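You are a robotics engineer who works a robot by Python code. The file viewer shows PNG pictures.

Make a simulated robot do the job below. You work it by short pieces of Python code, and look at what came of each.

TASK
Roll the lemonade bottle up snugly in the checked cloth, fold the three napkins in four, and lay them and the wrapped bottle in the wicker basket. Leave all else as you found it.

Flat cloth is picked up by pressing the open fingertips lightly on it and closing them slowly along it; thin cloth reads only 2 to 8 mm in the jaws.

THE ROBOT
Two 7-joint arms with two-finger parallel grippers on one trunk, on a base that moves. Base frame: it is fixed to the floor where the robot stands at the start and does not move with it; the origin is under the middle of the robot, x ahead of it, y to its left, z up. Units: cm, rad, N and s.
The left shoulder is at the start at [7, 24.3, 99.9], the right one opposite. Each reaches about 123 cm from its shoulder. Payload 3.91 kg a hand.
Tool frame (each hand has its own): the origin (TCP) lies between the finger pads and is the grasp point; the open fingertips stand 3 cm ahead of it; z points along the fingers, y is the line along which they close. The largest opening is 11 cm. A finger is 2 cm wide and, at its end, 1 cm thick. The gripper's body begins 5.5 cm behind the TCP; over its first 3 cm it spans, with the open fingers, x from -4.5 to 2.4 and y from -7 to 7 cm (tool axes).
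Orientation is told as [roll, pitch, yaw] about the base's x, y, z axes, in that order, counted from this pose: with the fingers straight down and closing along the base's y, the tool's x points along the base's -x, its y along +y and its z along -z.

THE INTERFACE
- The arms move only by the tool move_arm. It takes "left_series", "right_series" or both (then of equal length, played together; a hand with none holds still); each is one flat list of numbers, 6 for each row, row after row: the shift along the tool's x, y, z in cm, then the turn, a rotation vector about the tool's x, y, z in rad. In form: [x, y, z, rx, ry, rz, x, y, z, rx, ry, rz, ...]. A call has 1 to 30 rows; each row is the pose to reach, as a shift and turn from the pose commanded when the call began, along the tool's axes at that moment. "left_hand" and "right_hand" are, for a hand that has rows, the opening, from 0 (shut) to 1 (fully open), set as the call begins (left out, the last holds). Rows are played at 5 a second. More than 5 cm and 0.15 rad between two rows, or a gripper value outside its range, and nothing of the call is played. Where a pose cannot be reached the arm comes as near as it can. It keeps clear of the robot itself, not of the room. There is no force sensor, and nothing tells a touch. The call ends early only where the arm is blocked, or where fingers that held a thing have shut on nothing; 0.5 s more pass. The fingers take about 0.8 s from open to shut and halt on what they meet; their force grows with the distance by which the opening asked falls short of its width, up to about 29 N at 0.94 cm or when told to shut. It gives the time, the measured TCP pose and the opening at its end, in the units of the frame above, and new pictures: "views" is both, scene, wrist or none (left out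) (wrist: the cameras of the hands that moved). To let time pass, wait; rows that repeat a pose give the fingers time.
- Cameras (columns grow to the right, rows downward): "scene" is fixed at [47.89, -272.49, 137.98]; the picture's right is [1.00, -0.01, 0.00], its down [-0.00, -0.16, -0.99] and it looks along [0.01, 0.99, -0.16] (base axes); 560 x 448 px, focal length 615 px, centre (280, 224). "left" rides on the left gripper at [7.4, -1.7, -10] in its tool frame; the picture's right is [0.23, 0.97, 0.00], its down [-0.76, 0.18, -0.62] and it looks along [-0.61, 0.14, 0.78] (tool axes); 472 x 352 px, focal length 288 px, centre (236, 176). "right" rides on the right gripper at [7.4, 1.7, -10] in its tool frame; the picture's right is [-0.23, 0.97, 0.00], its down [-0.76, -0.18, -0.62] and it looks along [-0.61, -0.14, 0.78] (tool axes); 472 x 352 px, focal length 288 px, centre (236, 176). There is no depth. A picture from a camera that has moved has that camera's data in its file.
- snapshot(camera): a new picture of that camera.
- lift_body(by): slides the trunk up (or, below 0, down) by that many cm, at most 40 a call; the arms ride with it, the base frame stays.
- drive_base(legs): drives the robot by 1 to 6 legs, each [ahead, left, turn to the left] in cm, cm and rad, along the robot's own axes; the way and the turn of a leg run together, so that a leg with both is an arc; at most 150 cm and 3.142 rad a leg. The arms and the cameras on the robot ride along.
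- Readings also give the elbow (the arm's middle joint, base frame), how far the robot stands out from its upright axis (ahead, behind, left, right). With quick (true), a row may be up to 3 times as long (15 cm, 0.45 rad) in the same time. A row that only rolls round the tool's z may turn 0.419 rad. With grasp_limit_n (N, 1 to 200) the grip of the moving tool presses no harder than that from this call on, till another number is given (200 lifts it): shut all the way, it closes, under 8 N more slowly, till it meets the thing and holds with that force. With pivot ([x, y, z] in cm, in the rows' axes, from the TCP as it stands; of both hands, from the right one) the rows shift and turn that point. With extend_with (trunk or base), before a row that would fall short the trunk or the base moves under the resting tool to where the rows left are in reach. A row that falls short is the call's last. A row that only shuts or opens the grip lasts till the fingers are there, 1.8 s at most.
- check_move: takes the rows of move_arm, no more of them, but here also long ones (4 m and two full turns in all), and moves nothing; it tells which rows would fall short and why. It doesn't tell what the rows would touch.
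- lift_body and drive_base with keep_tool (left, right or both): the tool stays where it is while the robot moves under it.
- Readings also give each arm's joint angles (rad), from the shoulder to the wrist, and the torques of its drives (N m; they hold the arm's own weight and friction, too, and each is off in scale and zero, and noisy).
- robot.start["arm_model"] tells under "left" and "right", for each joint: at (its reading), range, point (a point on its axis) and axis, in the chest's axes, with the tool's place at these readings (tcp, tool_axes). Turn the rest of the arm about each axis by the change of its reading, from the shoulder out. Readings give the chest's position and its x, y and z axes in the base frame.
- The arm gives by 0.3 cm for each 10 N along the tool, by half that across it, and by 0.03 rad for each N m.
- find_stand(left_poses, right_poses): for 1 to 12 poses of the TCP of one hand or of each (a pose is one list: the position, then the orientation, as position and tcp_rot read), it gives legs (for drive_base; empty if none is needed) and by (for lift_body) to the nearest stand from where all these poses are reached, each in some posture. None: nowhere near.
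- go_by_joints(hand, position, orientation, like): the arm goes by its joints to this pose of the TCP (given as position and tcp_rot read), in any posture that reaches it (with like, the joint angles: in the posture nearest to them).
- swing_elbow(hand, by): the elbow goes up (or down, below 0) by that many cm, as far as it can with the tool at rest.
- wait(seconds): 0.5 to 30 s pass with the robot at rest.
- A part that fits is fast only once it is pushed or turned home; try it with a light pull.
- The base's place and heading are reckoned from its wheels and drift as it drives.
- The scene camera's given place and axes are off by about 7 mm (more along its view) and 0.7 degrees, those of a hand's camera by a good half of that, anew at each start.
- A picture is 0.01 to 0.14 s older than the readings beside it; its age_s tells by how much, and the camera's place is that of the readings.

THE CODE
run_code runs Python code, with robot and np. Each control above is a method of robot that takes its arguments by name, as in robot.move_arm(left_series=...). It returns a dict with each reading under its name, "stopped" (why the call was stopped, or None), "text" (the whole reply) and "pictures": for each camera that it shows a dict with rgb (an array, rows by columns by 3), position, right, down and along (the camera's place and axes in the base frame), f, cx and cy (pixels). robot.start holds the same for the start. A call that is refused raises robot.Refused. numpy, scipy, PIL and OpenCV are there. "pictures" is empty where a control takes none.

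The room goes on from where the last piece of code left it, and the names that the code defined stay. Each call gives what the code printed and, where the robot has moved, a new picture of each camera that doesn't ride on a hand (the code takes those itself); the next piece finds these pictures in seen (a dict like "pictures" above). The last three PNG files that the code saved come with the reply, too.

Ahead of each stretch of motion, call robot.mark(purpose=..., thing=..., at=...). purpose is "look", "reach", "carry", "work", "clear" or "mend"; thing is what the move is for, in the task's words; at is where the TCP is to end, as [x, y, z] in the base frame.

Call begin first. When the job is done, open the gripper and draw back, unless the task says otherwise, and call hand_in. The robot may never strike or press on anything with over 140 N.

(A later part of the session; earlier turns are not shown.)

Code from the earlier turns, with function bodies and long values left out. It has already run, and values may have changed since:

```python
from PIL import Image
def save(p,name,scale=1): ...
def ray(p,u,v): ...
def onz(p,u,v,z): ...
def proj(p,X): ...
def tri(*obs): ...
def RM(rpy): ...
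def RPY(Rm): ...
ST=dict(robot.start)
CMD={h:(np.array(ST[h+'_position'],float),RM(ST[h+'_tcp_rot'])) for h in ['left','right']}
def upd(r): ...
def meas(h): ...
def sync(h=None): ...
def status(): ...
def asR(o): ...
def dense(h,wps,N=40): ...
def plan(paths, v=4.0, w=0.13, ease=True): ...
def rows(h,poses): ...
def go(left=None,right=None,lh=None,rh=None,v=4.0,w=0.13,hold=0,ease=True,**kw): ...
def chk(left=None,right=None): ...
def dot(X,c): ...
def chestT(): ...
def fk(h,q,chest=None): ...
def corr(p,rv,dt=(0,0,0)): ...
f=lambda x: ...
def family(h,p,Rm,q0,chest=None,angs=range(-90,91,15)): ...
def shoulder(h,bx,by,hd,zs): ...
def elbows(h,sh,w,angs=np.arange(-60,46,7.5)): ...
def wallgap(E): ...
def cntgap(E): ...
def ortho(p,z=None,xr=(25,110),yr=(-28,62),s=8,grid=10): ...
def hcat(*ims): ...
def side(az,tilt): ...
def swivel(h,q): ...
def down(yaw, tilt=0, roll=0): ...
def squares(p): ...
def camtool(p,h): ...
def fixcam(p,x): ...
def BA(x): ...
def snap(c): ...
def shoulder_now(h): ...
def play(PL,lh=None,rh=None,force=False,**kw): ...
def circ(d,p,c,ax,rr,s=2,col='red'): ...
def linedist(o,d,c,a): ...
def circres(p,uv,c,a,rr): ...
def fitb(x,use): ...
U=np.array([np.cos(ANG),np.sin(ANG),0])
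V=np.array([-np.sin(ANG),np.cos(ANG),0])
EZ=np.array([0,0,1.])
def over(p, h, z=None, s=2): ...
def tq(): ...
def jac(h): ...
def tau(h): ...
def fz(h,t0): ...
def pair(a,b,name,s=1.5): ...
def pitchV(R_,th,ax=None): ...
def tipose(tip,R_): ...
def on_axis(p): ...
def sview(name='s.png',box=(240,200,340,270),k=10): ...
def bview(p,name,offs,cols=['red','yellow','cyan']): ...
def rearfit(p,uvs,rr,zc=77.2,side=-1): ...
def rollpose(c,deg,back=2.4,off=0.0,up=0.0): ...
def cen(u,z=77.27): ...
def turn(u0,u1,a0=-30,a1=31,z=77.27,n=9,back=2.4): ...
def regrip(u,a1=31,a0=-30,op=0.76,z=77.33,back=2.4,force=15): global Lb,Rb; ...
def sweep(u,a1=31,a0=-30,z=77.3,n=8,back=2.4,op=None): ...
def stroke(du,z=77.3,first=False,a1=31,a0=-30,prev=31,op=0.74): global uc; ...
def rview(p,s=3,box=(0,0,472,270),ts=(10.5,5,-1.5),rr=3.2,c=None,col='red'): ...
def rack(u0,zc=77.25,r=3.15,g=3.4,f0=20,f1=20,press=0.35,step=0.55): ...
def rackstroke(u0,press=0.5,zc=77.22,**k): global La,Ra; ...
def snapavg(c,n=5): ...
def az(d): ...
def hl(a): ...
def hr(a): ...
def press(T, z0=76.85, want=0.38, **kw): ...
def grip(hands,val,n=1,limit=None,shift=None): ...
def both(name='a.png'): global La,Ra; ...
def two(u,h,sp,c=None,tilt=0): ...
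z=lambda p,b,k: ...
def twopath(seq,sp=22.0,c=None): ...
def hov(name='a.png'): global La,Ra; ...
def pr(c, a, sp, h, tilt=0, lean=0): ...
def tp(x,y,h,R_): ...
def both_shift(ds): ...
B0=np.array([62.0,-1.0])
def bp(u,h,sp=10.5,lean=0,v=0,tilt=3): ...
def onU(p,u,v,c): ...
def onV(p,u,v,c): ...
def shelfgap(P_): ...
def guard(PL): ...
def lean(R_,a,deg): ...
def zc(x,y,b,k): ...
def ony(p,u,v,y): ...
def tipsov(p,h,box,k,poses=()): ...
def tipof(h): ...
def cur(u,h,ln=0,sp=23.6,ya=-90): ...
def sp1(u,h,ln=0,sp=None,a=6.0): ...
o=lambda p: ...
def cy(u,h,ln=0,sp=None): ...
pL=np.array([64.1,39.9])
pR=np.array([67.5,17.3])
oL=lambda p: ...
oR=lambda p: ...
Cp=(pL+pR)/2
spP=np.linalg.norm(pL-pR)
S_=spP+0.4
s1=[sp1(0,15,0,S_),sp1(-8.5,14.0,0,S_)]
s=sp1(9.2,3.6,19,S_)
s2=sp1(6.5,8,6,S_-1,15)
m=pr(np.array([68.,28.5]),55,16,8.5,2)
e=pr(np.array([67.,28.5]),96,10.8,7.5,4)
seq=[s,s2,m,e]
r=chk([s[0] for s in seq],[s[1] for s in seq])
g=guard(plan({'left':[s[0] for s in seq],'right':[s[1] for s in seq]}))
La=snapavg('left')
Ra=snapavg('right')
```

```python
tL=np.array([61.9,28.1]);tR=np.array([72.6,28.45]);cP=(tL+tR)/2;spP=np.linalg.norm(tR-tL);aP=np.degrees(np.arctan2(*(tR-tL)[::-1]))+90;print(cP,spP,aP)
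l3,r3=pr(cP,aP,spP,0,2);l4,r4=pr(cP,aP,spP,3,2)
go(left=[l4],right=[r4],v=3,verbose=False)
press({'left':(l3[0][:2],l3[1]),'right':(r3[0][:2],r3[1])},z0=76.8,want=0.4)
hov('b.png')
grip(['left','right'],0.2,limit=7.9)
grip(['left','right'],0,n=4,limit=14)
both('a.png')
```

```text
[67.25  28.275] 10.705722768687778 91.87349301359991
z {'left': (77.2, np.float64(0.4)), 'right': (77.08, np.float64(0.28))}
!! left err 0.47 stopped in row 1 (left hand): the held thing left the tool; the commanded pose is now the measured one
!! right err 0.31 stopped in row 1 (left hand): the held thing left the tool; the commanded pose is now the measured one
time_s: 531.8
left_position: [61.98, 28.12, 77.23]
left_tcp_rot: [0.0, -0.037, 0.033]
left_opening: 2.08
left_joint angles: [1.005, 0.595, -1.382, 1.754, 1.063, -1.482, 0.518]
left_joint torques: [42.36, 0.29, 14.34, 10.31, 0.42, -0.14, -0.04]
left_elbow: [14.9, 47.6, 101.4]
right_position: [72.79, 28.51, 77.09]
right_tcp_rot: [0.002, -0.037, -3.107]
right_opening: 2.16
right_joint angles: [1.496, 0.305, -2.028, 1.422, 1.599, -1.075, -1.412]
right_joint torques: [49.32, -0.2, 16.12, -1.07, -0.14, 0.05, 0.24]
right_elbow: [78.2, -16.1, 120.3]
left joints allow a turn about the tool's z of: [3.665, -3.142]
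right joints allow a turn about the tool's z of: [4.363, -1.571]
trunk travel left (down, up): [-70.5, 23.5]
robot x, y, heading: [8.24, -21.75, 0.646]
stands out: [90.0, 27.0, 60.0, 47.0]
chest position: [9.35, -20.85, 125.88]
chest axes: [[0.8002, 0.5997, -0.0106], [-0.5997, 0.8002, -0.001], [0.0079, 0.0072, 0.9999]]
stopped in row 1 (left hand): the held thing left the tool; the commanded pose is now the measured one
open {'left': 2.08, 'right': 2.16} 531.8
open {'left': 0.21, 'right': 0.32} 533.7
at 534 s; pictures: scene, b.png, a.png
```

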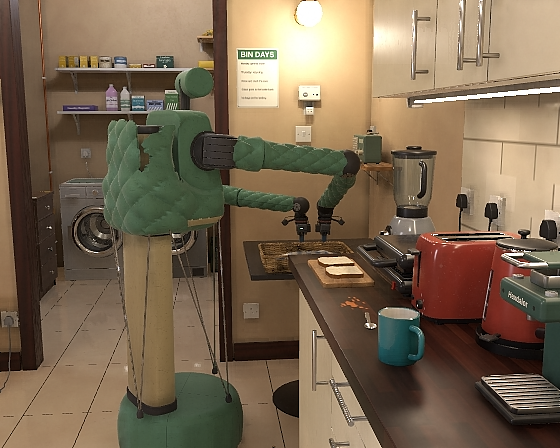

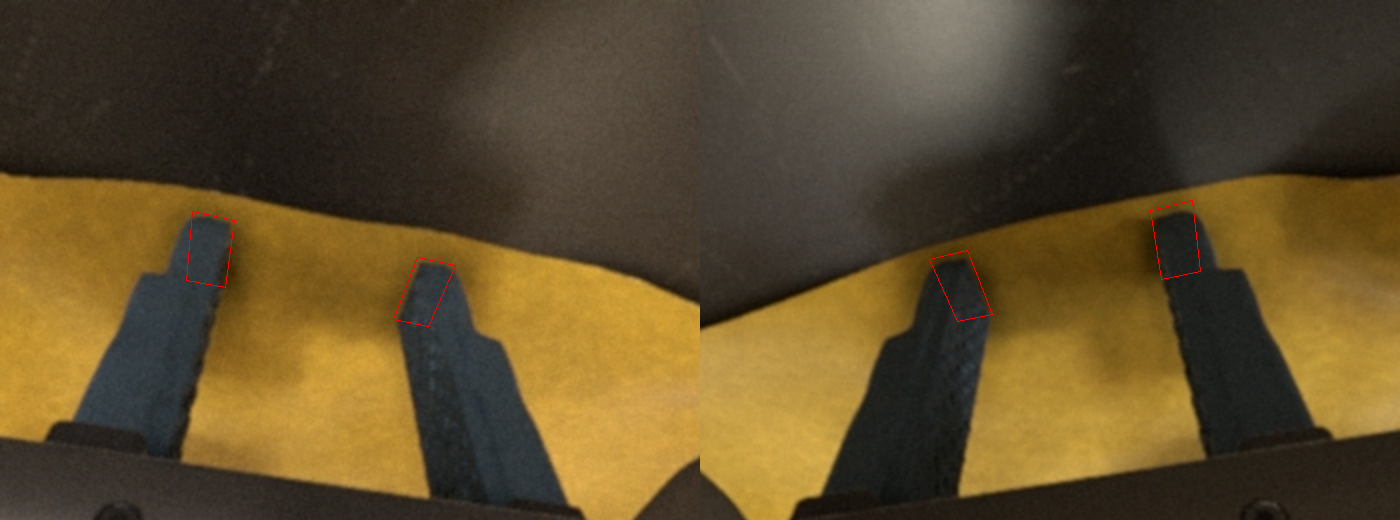

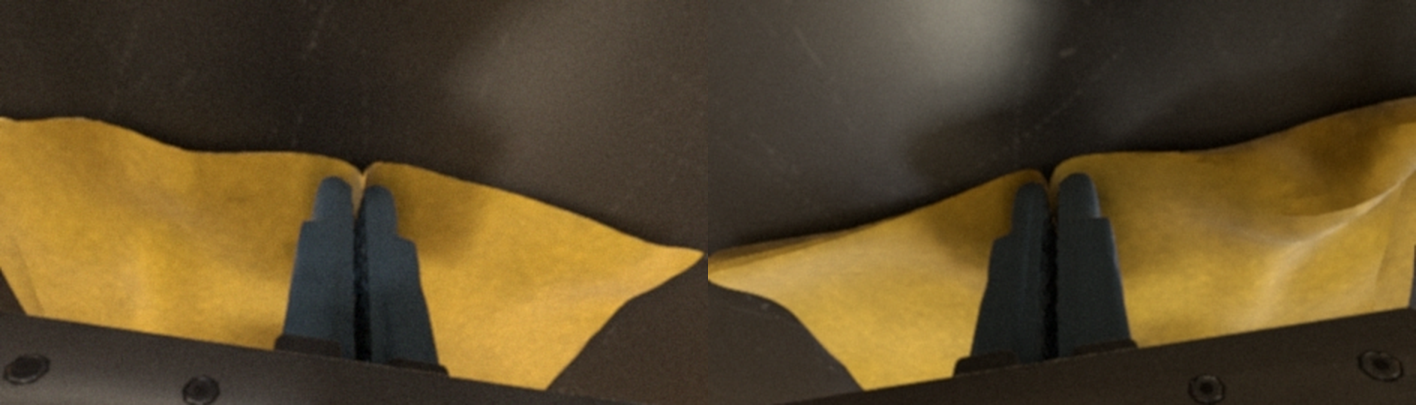

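```python
robot.mark(purpose='mend',thing='yellow napkin',at=[62,28.1,77.1])
Rl=l3[1];p=np.array([62.0,28.1,77.2])
go(left=[(p+EZ*1.5+az(2)*0.8,Rl),(p+EZ*2.6+az(2)*1.3,pr(cP,aP,spP,0,7)[0][1])],v=1.3,verbose=False)
La=snapavg('left');over(La,'left').crop((0,0,944,520)).save('a.png');ortho(La,xr=(54,72),yr=(14,44),s=32,grid=1).save('b.png');status()
```

```text
left [63.18, 28.15, 79.76] [0.0, -0.122, 0.033] open 0.21 elbow [14.6, 48.0, 102.0] q [1.01, 0.61, -1.35, 1.79, 1.03, -1.44, 0.53]
right [72.74, 28.47, 77.1] [0.003, -0.038, -3.107] open 0.32 elbow [78.2, -16.1, 120.3] q [1.49, 0.31, -2.03, 1.42, 1.6, -1.08, -1.41]
t 534.8 stopped None chest [9.34, -20.83, 125.9] base [8.24, -21.75, 0.646] out [90.0, 27.0, 61.0, 47.0]
at 535 s; pictures: scene, a.png, b.png
```

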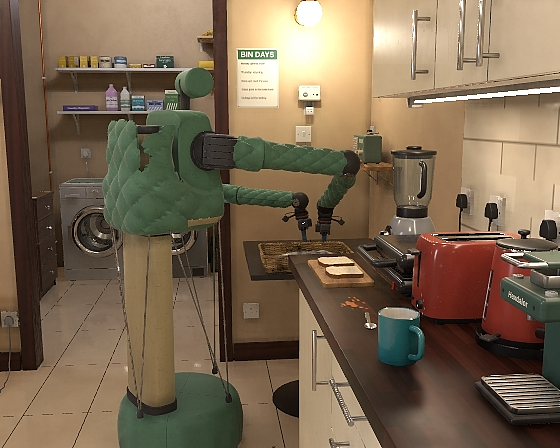

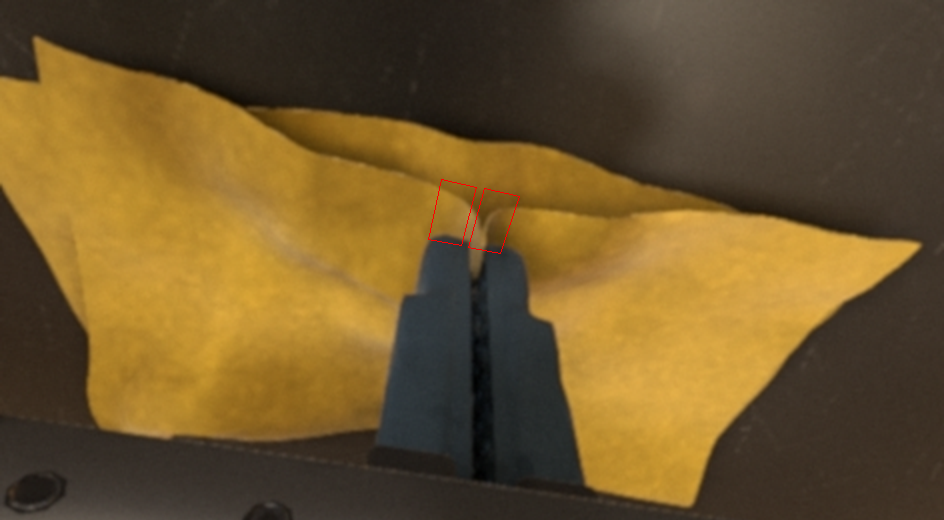

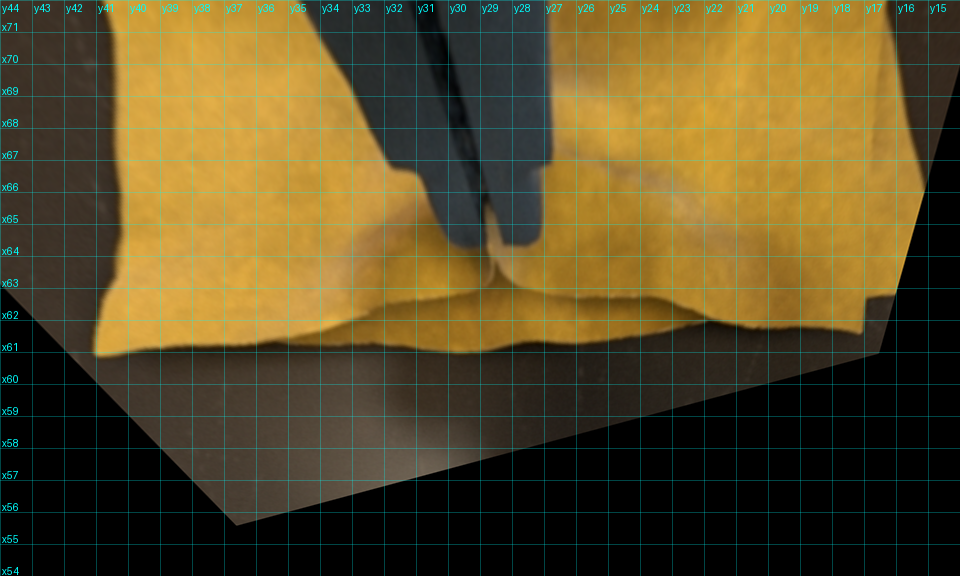

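```python
R7=pr(cP,aP,spP,0,7)[0][1];R5=pr(cP,aP,spP,0,5)[0][1]
go(left=[tipose([64.35,28.2,74.1+0.7],R7)],v=1.3,verbose=False)
grip(['left'],0.43,n=1)
go(left=[tipose([63.6,28.2,74.1+1.8],R7),tipose([62.1,28.2,74.1+1.4],R5)],v=1.5,verbose=False)
La=snapavg('left');over(La,'left').crop((0,0,944,520)).save('a.png');print(ST['left_position'])
```

```text
open {'left': 4.77} 541.0
[61.79, 28.17, 78.45]
at 542 s; pictures: scene, a.png
```

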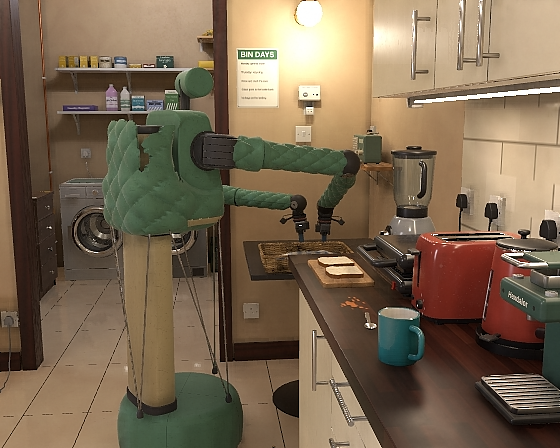

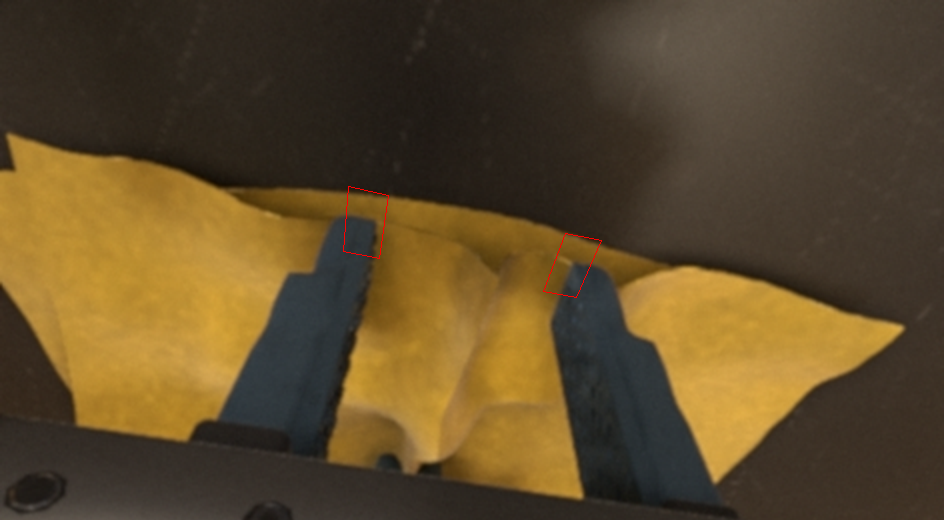

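```python
R12=pr(cP,aP,spP,0,12)[0][1]
pt=tipose([62.5,28.2,74.1],R12)[0]
press({'left':(pt[:2],R12)},z0=76.9,want=0.38)
La=snapavg('left',3);over(La,'left').crop((0,0,944,520)).save('b.png')
grip(['left'],0.2,limit=7.9)
grip(['left'],0,n=4,limit=14)
both('a.png');print(ST['left_position'])
```

```text
z {'left': (77.26, np.float64(0.36))}
open {'left': 2.1} 545.1
open {'left': 0.27} 547.1
[61.85, 28.12, 77.26]
at 547 s; pictures: scene, b.png, a.png
```

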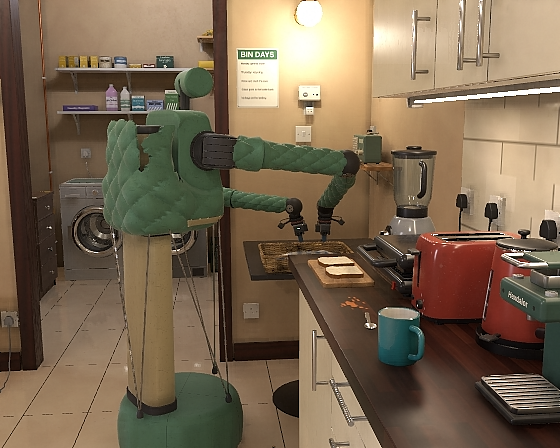

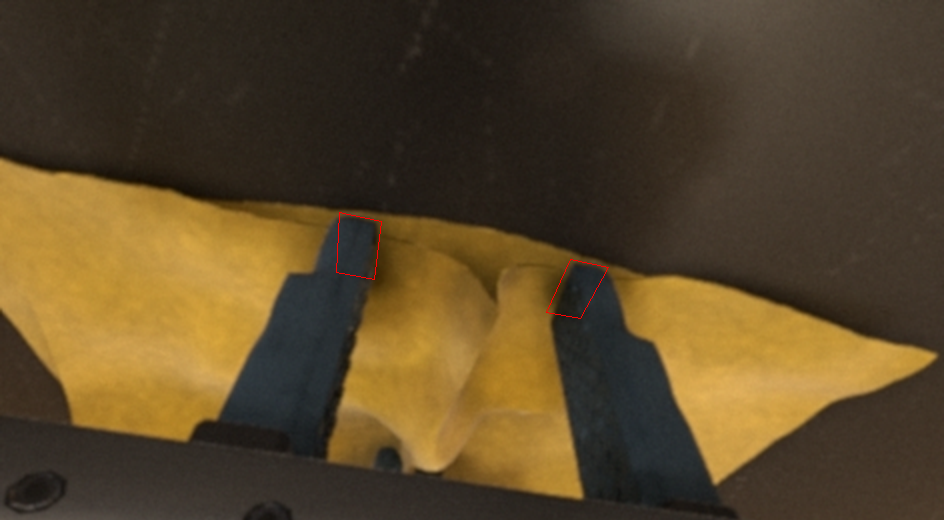

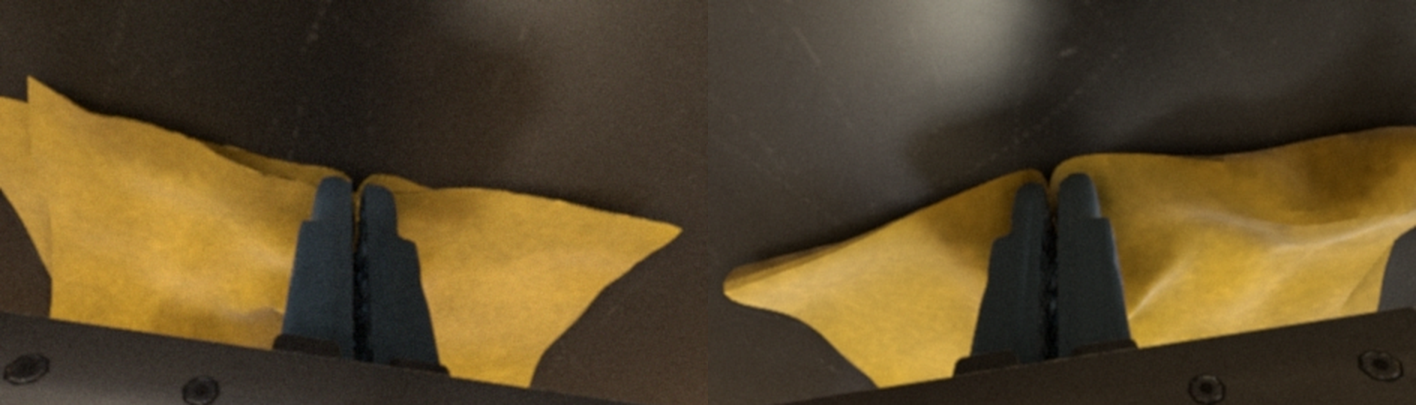

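```python
La=snapavg('left');Ra=snapavg('right')
hcat(ortho(La,xr=(56,78),yr=(12,44),s=26,grid=2),ortho(Ra,xr=(56,78),yr=(12,44),s=26,grid=2)).save('b.png')
```

```text
at 547 s; pictures: b.png
```

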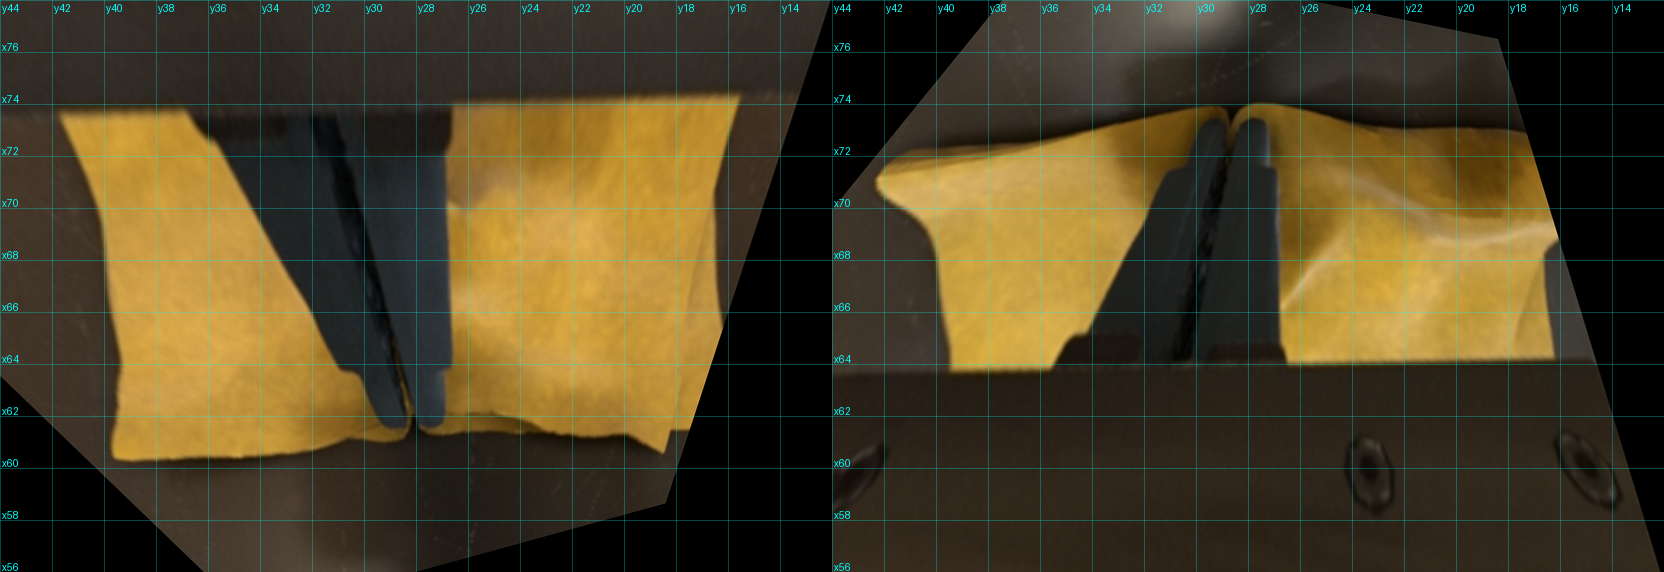

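```python
def pr2(c,a,sp,h,ln=0,tl=8,tr=2): return pr(c,a,sp,h,tl,ln)[0],pr(c,a,sp,h,tr,ln)[1]
tl_=meas('left');tr_=meas('right');tL=(tl_[0]+3*tl_[1][:,2])[:2];tR=(tr_[0]+3*tr_[1][:,2])[:2];cP=(tL+tR)/2;spP=np.linalg.norm(tR-tL);print(cP,spP)
robot.mark(purpose='work',thing='yellow napkin',at=[72.7,28.5,99])
s=pr2(cP,aP,spP,5,0,10,2)
go(left=[s[0]],right=[s[1]],v=2,verbose=False)
r=robot.lift_body(by=17);upd(r);print(r['stopped']);status()
for h in('left','right'): CMD[h]=meas(h)
La=snap('left');Ra=snap('right');hcat(Image.fromarray(La['rgb']).resize((708,528)),Image.fromarray(Ra['rgb']).resize((708,528))).save('a.png')
S9=snapavg('scene',3);z(S9,(270,180,370,260),9).save('s.png')
```

```text
[67.55198892 28.30489372] 10.153399152086198
None
left [61.91, 28.18, 98.92] [0.0, -0.176, 0.033] open 0.27 elbow [12.6, 49.0, 119.7] q [1.01, 0.65, -1.34, 1.87, 1.01, -1.42, 0.56]
right [72.6, 28.31, 99.02] [-0.005, -0.031, -3.107] open 0.32 elbow [79.0, -17.3, 140.6] q [1.56, 0.33, -2.02, 1.5, 1.61, -1.11, -1.38]
t 551.7 stopped None chest [9.52, -20.68, 142.82] base [8.24, -21.75, 0.646] out [89.0, 27.0, 63.0, 48.0]
at 553 s; pictures: scene, a.png, s.png
```

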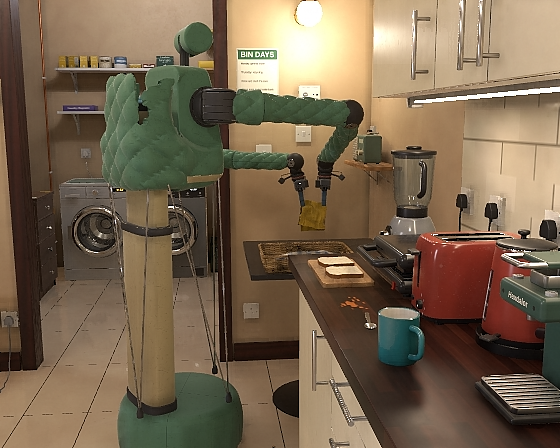

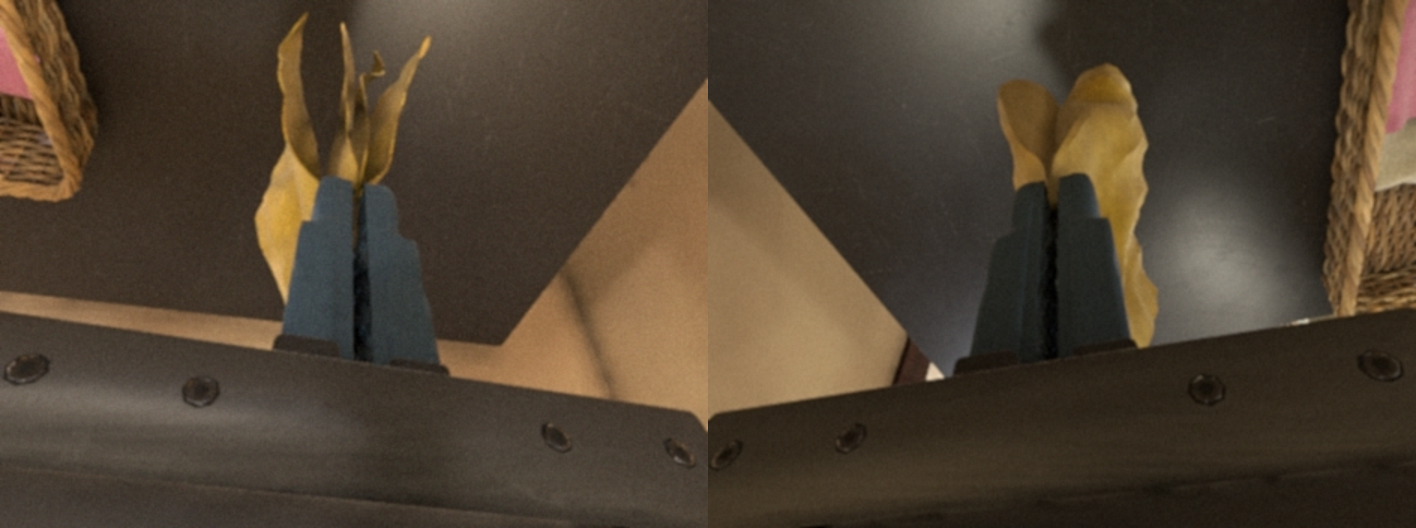

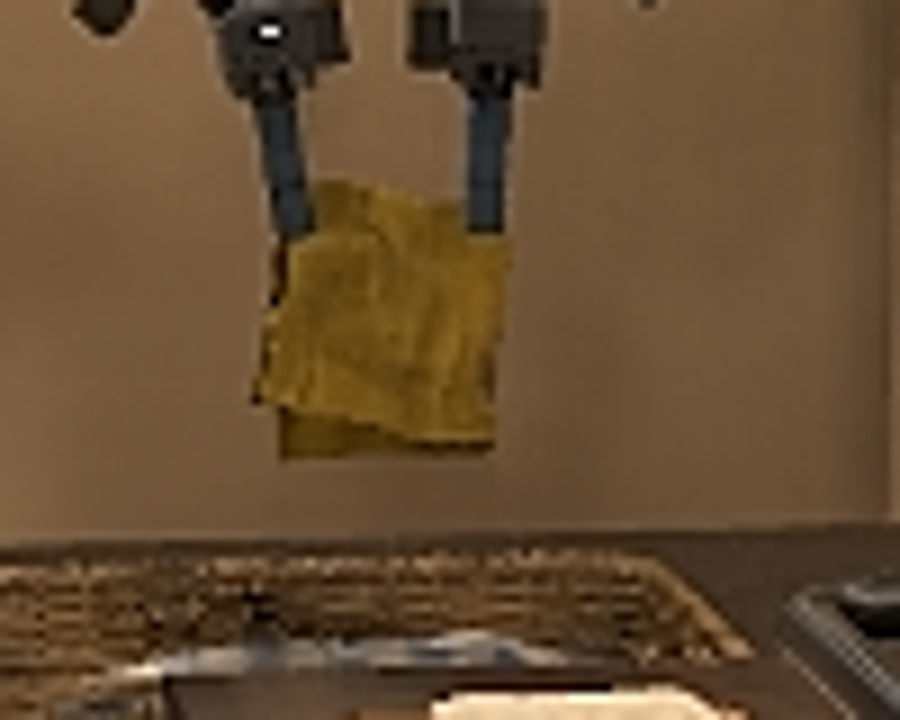

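```python
def bq(u,h,ln=0,v=0.5,sp=10.1,tl=6,tr=2): return pr2(B0+U[:2]*u+V[:2]*v,5.5,sp,h,ln,tl,tr)
m0=pr2(np.array([64,19.]),70,spP,23.5,0,9,2);m1=pr2(np.array([57,7.]),35,spP,23.5,0,7,2)
s1=[m0,m1,bq(-11.5,22),bq(-12.3,16)]
s2=[bq(-12.6,13.2),bq(-10.3,11.9,6),bq(-7,10.9,11),bq(-3.8,9.2,14),bq(-1.3,6.8,13),bq(0,4.6,10)]
seq=s1+s2
r=chk([s[0] for s in seq],[s[1] for s in seq]);g=guard(plan({'left':[s[0] for s in seq],'right':[s[1] for s in seq]}));print(g,swivel('right',ST['right_joint angles']),swivel('left',ST['left_joint angles']))
sh=shoulder_now('right');sw=swivel('right',ST['right_joint angles'])
for s in seq:
    p,R_=s[1];d,E=elbows('right',sh,p-19*R_[:,2],sw+np.array([-15,0,15]));print(p.round(0),round(d),E.round(0).tolist())
```

```text
every row is in reach
{'left': (4.2, 78.1, 23.7), 'right': (6.9, 80.1, 11.3)} 19.687184671855373 -15.61365137042205
[ 69.  17. 101.] 71 [[82.0, -31.0, 134.0], [82.0, -27.0, 143.0], [80.0, -22.0, 152.0]]
[ 60.   3. 101.] 55 [[82.0, -43.0, 134.0], [83.0, -37.0, 144.0], [81.0, -30.0, 153.0]]
[51. -7. 99.] 44 [[81.0, -47.0, 132.0], [83.0, -40.0, 142.0], [82.0, -32.0, 151.0]]
[50. -7. 93.] 47 [[80.0, -46.0, 129.0], [83.0, -38.0, 138.0], [82.0, -29.0, 146.0]]
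[50. -7. 90.] 49 [[80.0, -46.0, 127.0], [82.0, -38.0, 136.0], [82.0, -28.0, 144.0]]
[53. -7. 89.] 52 [[79.0, -48.0, 126.0], [82.0, -41.0, 135.0], [83.0, -32.0, 143.0]]
[56. -6. 88.] 56 [[78.0, -51.0, 126.0], [82.0, -44.0, 135.0], [83.0, -35.0, 143.0]]
[59. -6. 86.] 60 [[78.0, -51.0, 125.0], [81.0, -45.0, 134.0], [83.0, -37.0, 141.0]]
[62. -6. 84.] 63 [[77.0, -51.0, 124.0], [81.0, -45.0, 132.0], [83.0, -37.0, 140.0]]
[63. -6. 82.] 64 [[77.0, -51.0, 123.0], [81.0, -45.0, 131.0], [83.0, -37.0, 138.0]]
at 553 s; pictures: scene
```

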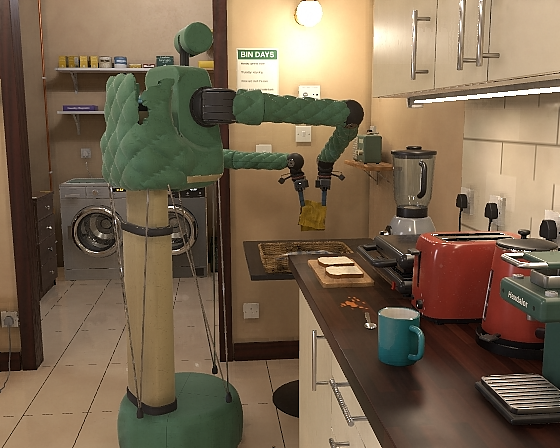

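```python
import inspect
status()
print(len(s1),len(s2))
for s in s1+s2: print([np.round(x[0] if isinstance(x,(tuple,list)) else x[:3,3],1) for x in s])
```

```text
left [61.91, 28.18, 98.92] [0.0, -0.176, 0.033] open 0.27 elbow [12.6, 49.0, 119.7] q [1.01, 0.65, -1.34, 1.87, 1.01, -1.42, 0.56]
right [72.6, 28.31, 99.02] [-0.005, -0.031, -3.107] open 0.32 elbow [79.0, -17.3, 140.6] q [1.56, 0.33, -2.02, 1.5, 1.61, -1.11, -1.38]
t 551.7 stopped None chest [9.52, -20.68, 142.82] base [8.24, -21.75, 0.646] out [89.0, 27.0, 63.0, 48.0]
4 6
[array([ 58.8,  20.9, 100.6]), array([ 68.9,  17.2, 100.6])]
[array([ 53.9,  11.5, 100.6]), array([ 60. ,   2.8, 100.6])]
[array([50. ,  3.7, 99.1]), array([51. , -6.7, 99.1])]
[array([49.2,  3.7, 93.1]), array([50.2, -6.8, 93.1])]
[array([48.9,  3.6, 90.3]), array([49.9, -6.8, 90.3])]
[array([51.5,  3.9, 89. ]), array([52.5, -6.6, 89. ])]
[array([55. ,  4.2, 87.9]), array([56. , -6.2, 87.9])]
[array([58.4,  4.5, 86.2]), array([59.4, -5.9, 86.2])]
[array([60.8,  4.8, 83.8]), array([61.8, -5.7, 83.8])]
[array([62. ,  4.9, 81.6]), array([63. , -5.6, 81.7])]
at 553 s; pictures: none, as the robot has not moved
```

```python
robot.mark(purpose='carry',thing='yellow napkin',at=[49.2,3.7,93.1])
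r=go(left=[s[0] for s in s1],right=[s[1] for s in s1],v=3,w=0.12,hold=2,force=True)
status()
pl=snapavg('left');pr_=snapavg('right');ps=snapavg('scene')
hcat(Image.fromarray(pl['rgb']),Image.fromarray(pr_['rgb'])).resize((1652,616),Image.LANCZOS).save('a.png')
```

```text
left [49.11, 3.63, 93.2] [-0.002, -0.103, -1.471] open 0.27 elbow [19.1, 45.5, 117.6] q [1.03, 0.51, -1.68, 2.12, 1.02, -1.42, -0.46]
right [50.18, -6.71, 93.37] [0.002, -0.031, 1.665] open 0.29 elbow [81.7, -40.1, 133.3] q [1.39, 0.74, -2.17, 2.35, 0.9, -1.17, 0.77]
t 557.5 stopped None chest [9.41, -21.12, 142.89] base [8.24, -21.75, 0.646] out [59.0, 27.0, 55.0, 68.0]
guard {'left': (4.2, 68.2, 25.0), 'right': (7.9, 80.6, 11.1)}
left [49.11, 3.63, 93.2] [-0.002, -0.103, -1.471] open 0.27 elbow [19.1, 45.5, 117.6] q [1.03, 0.51, -1.68, 2.12, 1.02, -1.42, -0.46]
right [50.18, -6.71, 93.37] [0.002, -0.031, 1.665] open 0.29 elbow [81.7, -40.1, 133.3] q [1.39, 0.74, -2.17, 2.35, 0.9, -1.17, 0.77]
t 557.5 stopped None chest [9.41, -21.12, 142.89] base [8.24, -21.75, 0.646] out [59.0, 27.0, 55.0, 68.0]
at 558 s; pictures: scene, a.png
```

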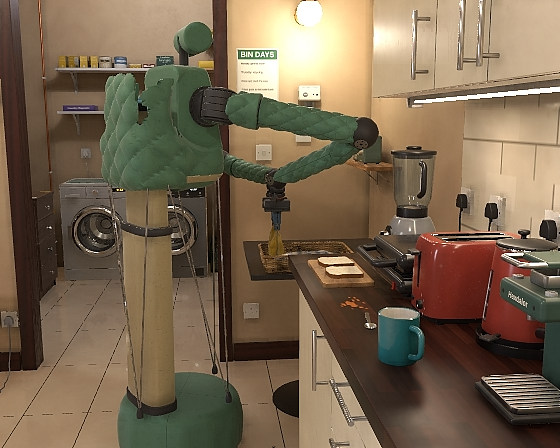

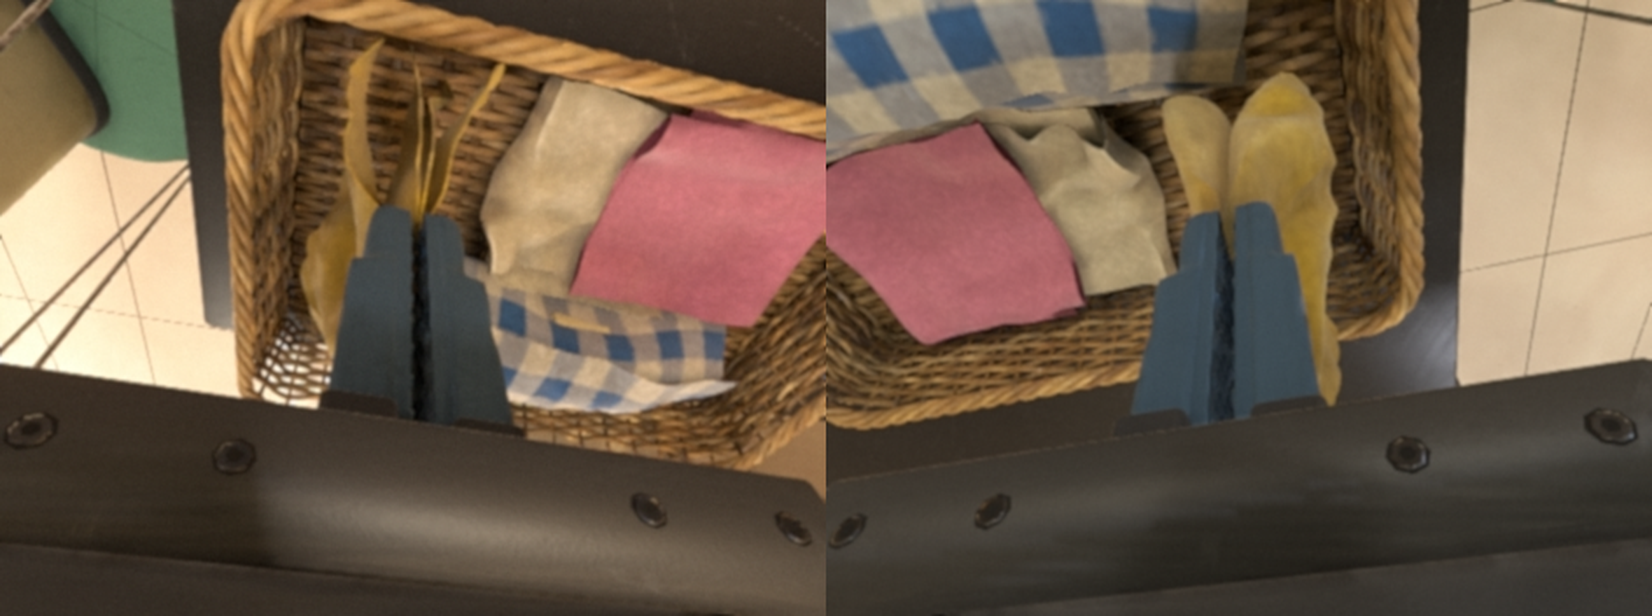

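```python
robot.mark(purpose='carry',thing='yellow napkin',at=[62.0,4.9,81.6])
r=go(left=[s[0] for s in s2[:3]],right=[s[1] for s in s2[:3]],v=1.8,w=0.1,force=True)
pl=snapavg('left');pr_=snapavg('right')
hcat(Image.fromarray(pl['rgb']),Image.fromarray(pr_['rgb'])).resize((1652,616),Image.LANCZOS).save('a.png')
```

```text
left [54.95, 4.1, 87.96] [-0.192, -0.101, -1.456] open 0.25 elbow [23.8, 42.0, 116.0] q [1.02, 0.4, -1.67, 1.86, 1.2, -1.45, -0.61]
right [56.05, -6.2, 88.18] [0.197, -0.038, 1.662] open 0.29 elbow [81.5, -43.3, 133.4] q [1.38, 0.8, -2.18, 2.16, 1.16, -0.94, 0.44]
t 560.2 stopped None chest [9.56, -21.21, 142.91] base [8.23, -21.75, 0.646] out [63.0, 27.0, 49.0, 71.0]
guard {'left': (10.1, 69.3, 28.8), 'right': (7.0, 56.5, 23.2)}
at 560 s; pictures: scene, a.png
```

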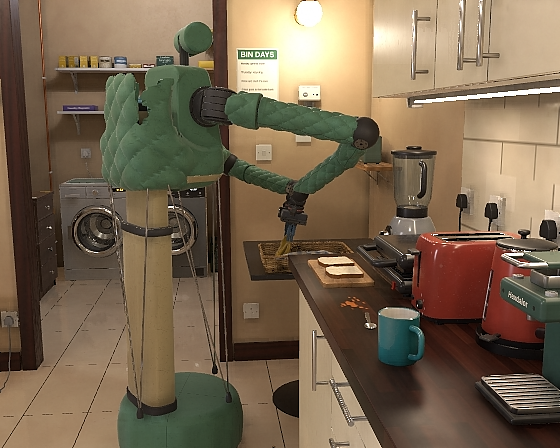

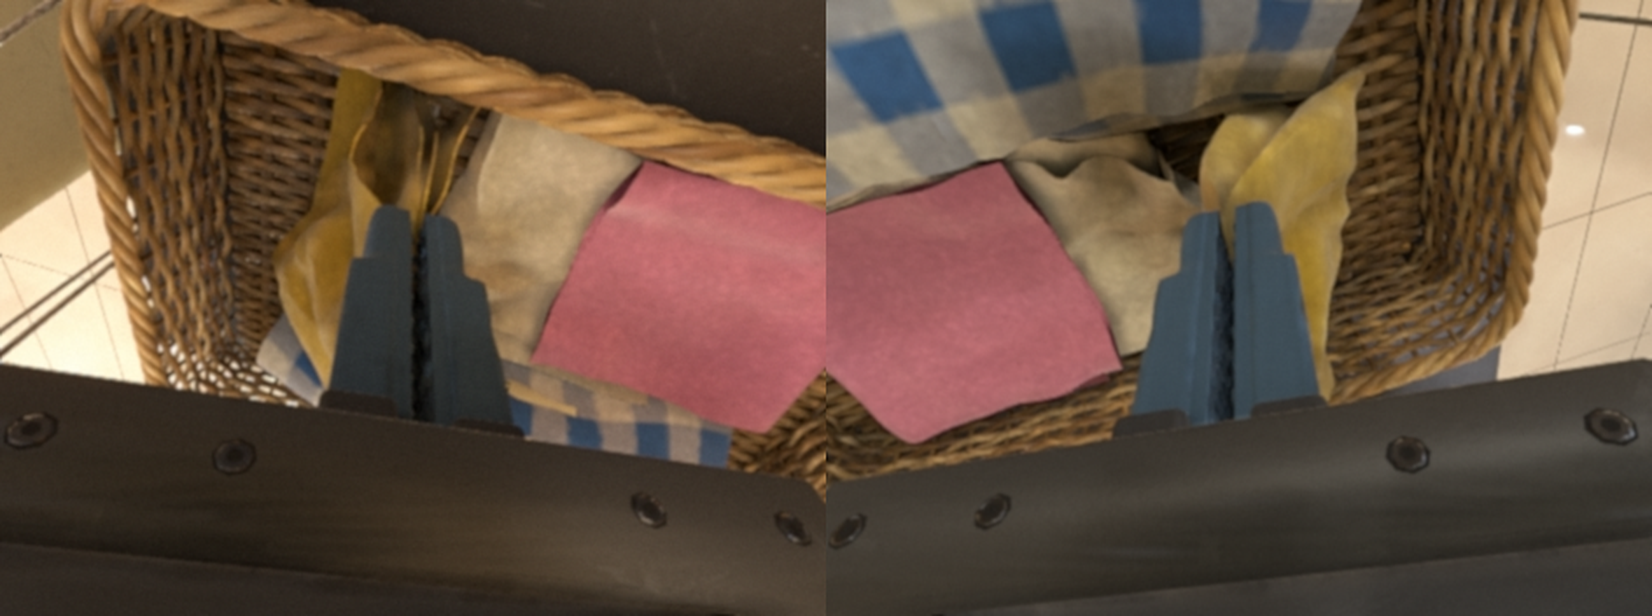

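```python
a=Image.fromarray(pl['rgb']).crop((140,20,320,240)).resize((810,990),Image.LANCZOS)
b=Image.fromarray(pr_['rgb']).crop((150,20,330,240)).resize((810,990),Image.LANCZOS)
hcat(a,b).save('a.png')
Image.fromarray(snapavg('scene')['rgb']).crop((245,195,345,285)).resize((900,810),Image.LANCZOS).save('b.png')
```

```text
at 560 s; pictures: a.png, b.png
```

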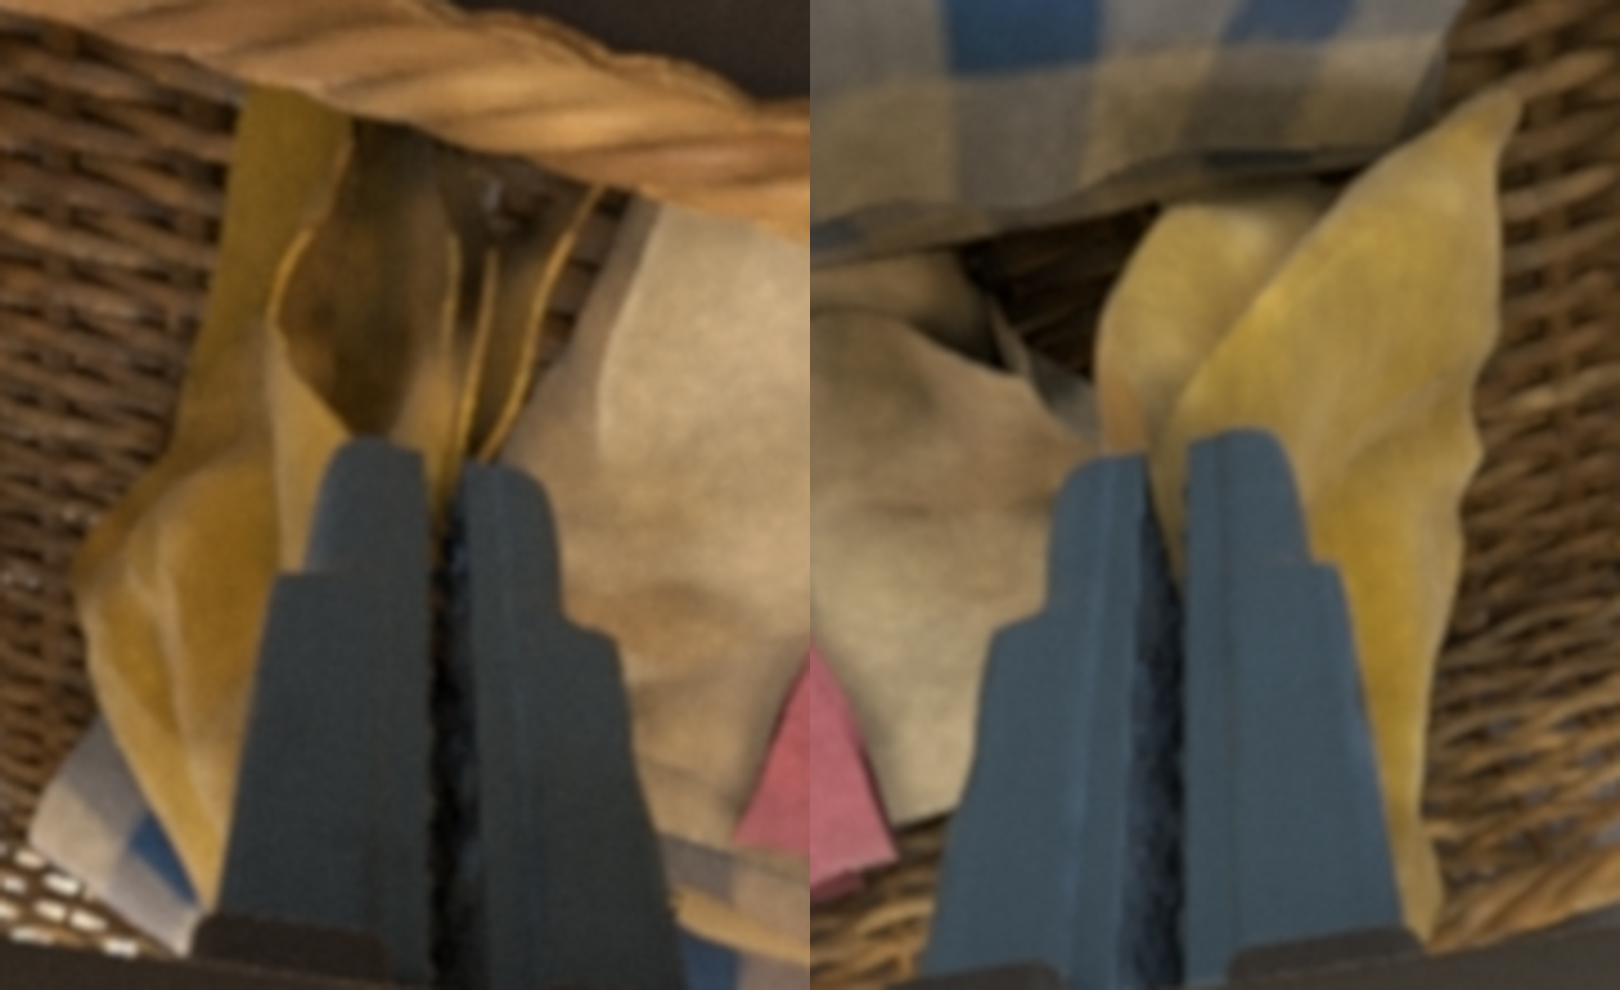

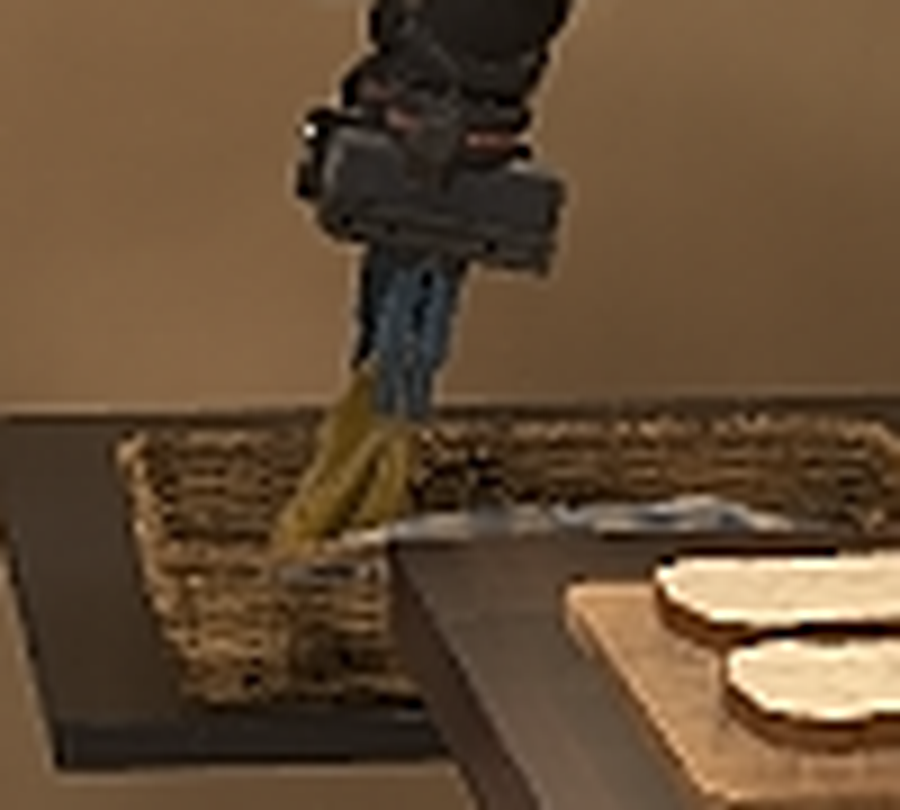

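```python
r=go(left=[s[0] for s in s2[3:]],right=[s[1] for s in s2[3:]],v=1.8,w=0.1,force=True)
pl=snapavg('left');pr_=snapavg('right')
hcat(Image.fromarray(pl['rgb']),Image.fromarray(pr_['rgb'])).resize((1652,616),Image.LANCZOS).save('a.png')
```

```text
left [61.81, 4.84, 81.61] [-0.178, -0.096, -1.457] open 0.25 elbow [27.5, 38.1, 114.1] q [1.0, 0.3, -1.68, 1.62, 1.19, -1.38, -0.73]
right [62.83, -5.57, 81.88] [0.178, -0.033, 1.658] open 0.29 elbow [81.2, -42.7, 131.7] q [1.34, 0.79, -2.19, 1.97, 1.21, -0.86, 0.28]
t 562.2 stopped None chest [9.64, -21.22, 142.89] base [8.24, -21.75, 0.646] out [68.0, 27.0, 44.0, 70.0]
guard {'left': (14.6, 78.2, 23.6), 'right': (6.8, 64.6, 23.4)}
at 562 s; pictures: scene, a.png
```

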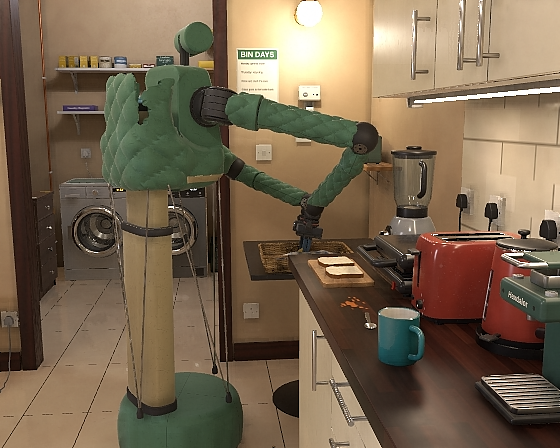

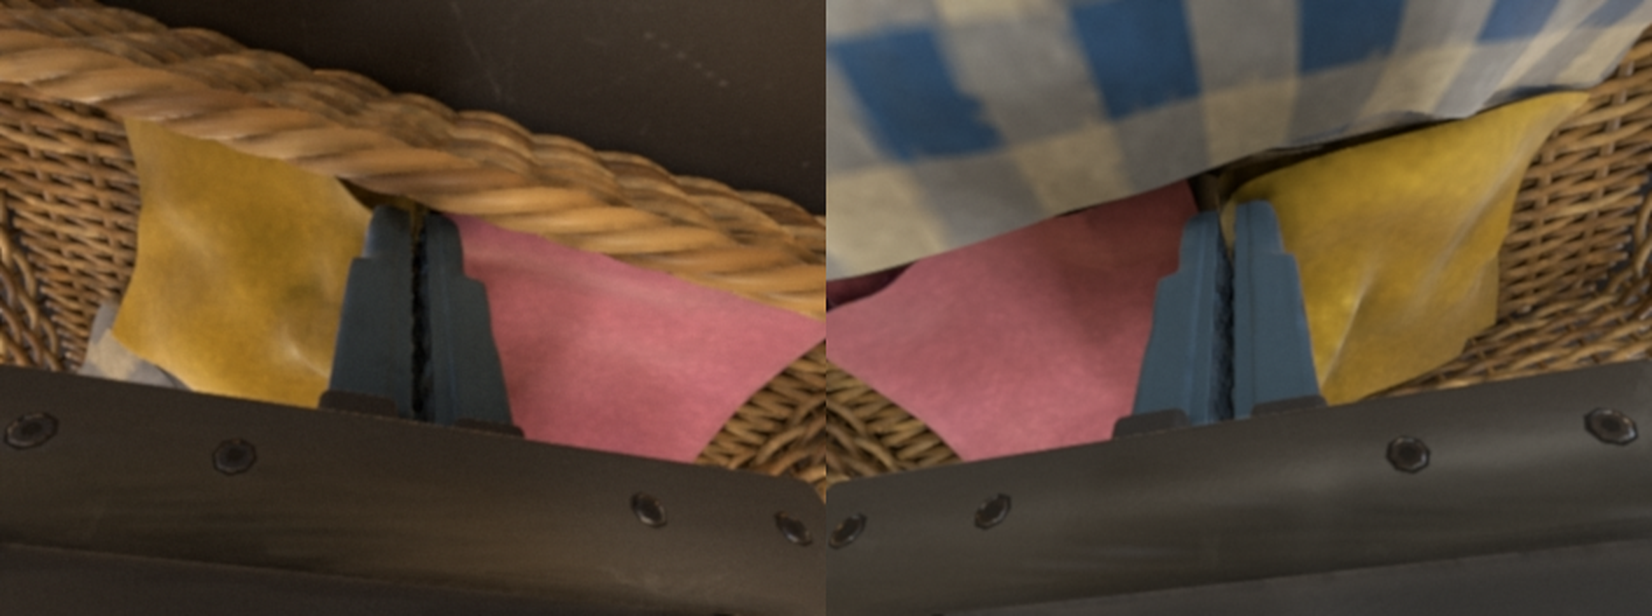

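```python
robot.mark(purpose='clear',thing='yellow napkin',at=[60,6,97])
s=bq(1.4,4.6,10)
play({'left':[CMD['left'],s[0]],'right':[CMD['right'],s[1]]},lh=0.27,rh=0.27,force=True)
s3=[bq(2,7,7),bq(1,13,3)]
r=go(left=[s[0] for s in s3],right=[s[1] for s in s3],v=2.5,w=0.1,force=True)
pl=snapavg('left');pr_=snapavg('right')
hcat(Image.fromarray(pl['rgb']),Image.fromarray(pr_['rgb'])).resize((1652,616),Image.LANCZOS).save('a.png')
```

```text
left [63.29, 4.98, 81.66] [-0.18, -0.096, -1.457] open 2.96 elbow [28.3, 37.6, 114.2] q [1.0, 0.28, -1.67, 1.58, 1.2, -1.39, -0.75]
right [64.28, -5.48, 81.85] [0.18, -0.033, 1.658] open 3.0 elbow [81.2, -42.9, 131.9] q [1.35, 0.79, -2.19, 1.95, 1.24, -0.86, 0.24]
t 563.4 stopped None chest [9.71, -21.25, 142.89] base [8.24, -21.75, 0.646] out [70.0, 27.0, 43.0, 71.0]
guard {'left': (18.4, 79.3, 22.9), 'right': (7.4, 65.4, 23.4)}
left [62.57, 4.86, 90.17] [-0.058, -0.105, -1.468] open 2.96 elbow [27.1, 41.1, 117.8] q [1.07, 0.34, -1.64, 1.78, 1.16, -1.39, -0.65]
right [63.51, -5.49, 90.33] [0.054, -0.031, 1.662] open 3.0 elbow [81.4, -45.9, 135.0] q [1.41, 0.86, -2.12, 2.13, 1.11, -1.03, 0.39]
t 564.8 stopped None chest [9.61, -21.25, 142.86] base [8.24, -21.75, 0.646] out [67.0, 27.0, 46.0, 73.0]
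guard {'left': (15.4, 78.3, 22.5), 'right': (5.7, 64.4, 23.1)}
at 565 s; pictures: scene, a.png
```

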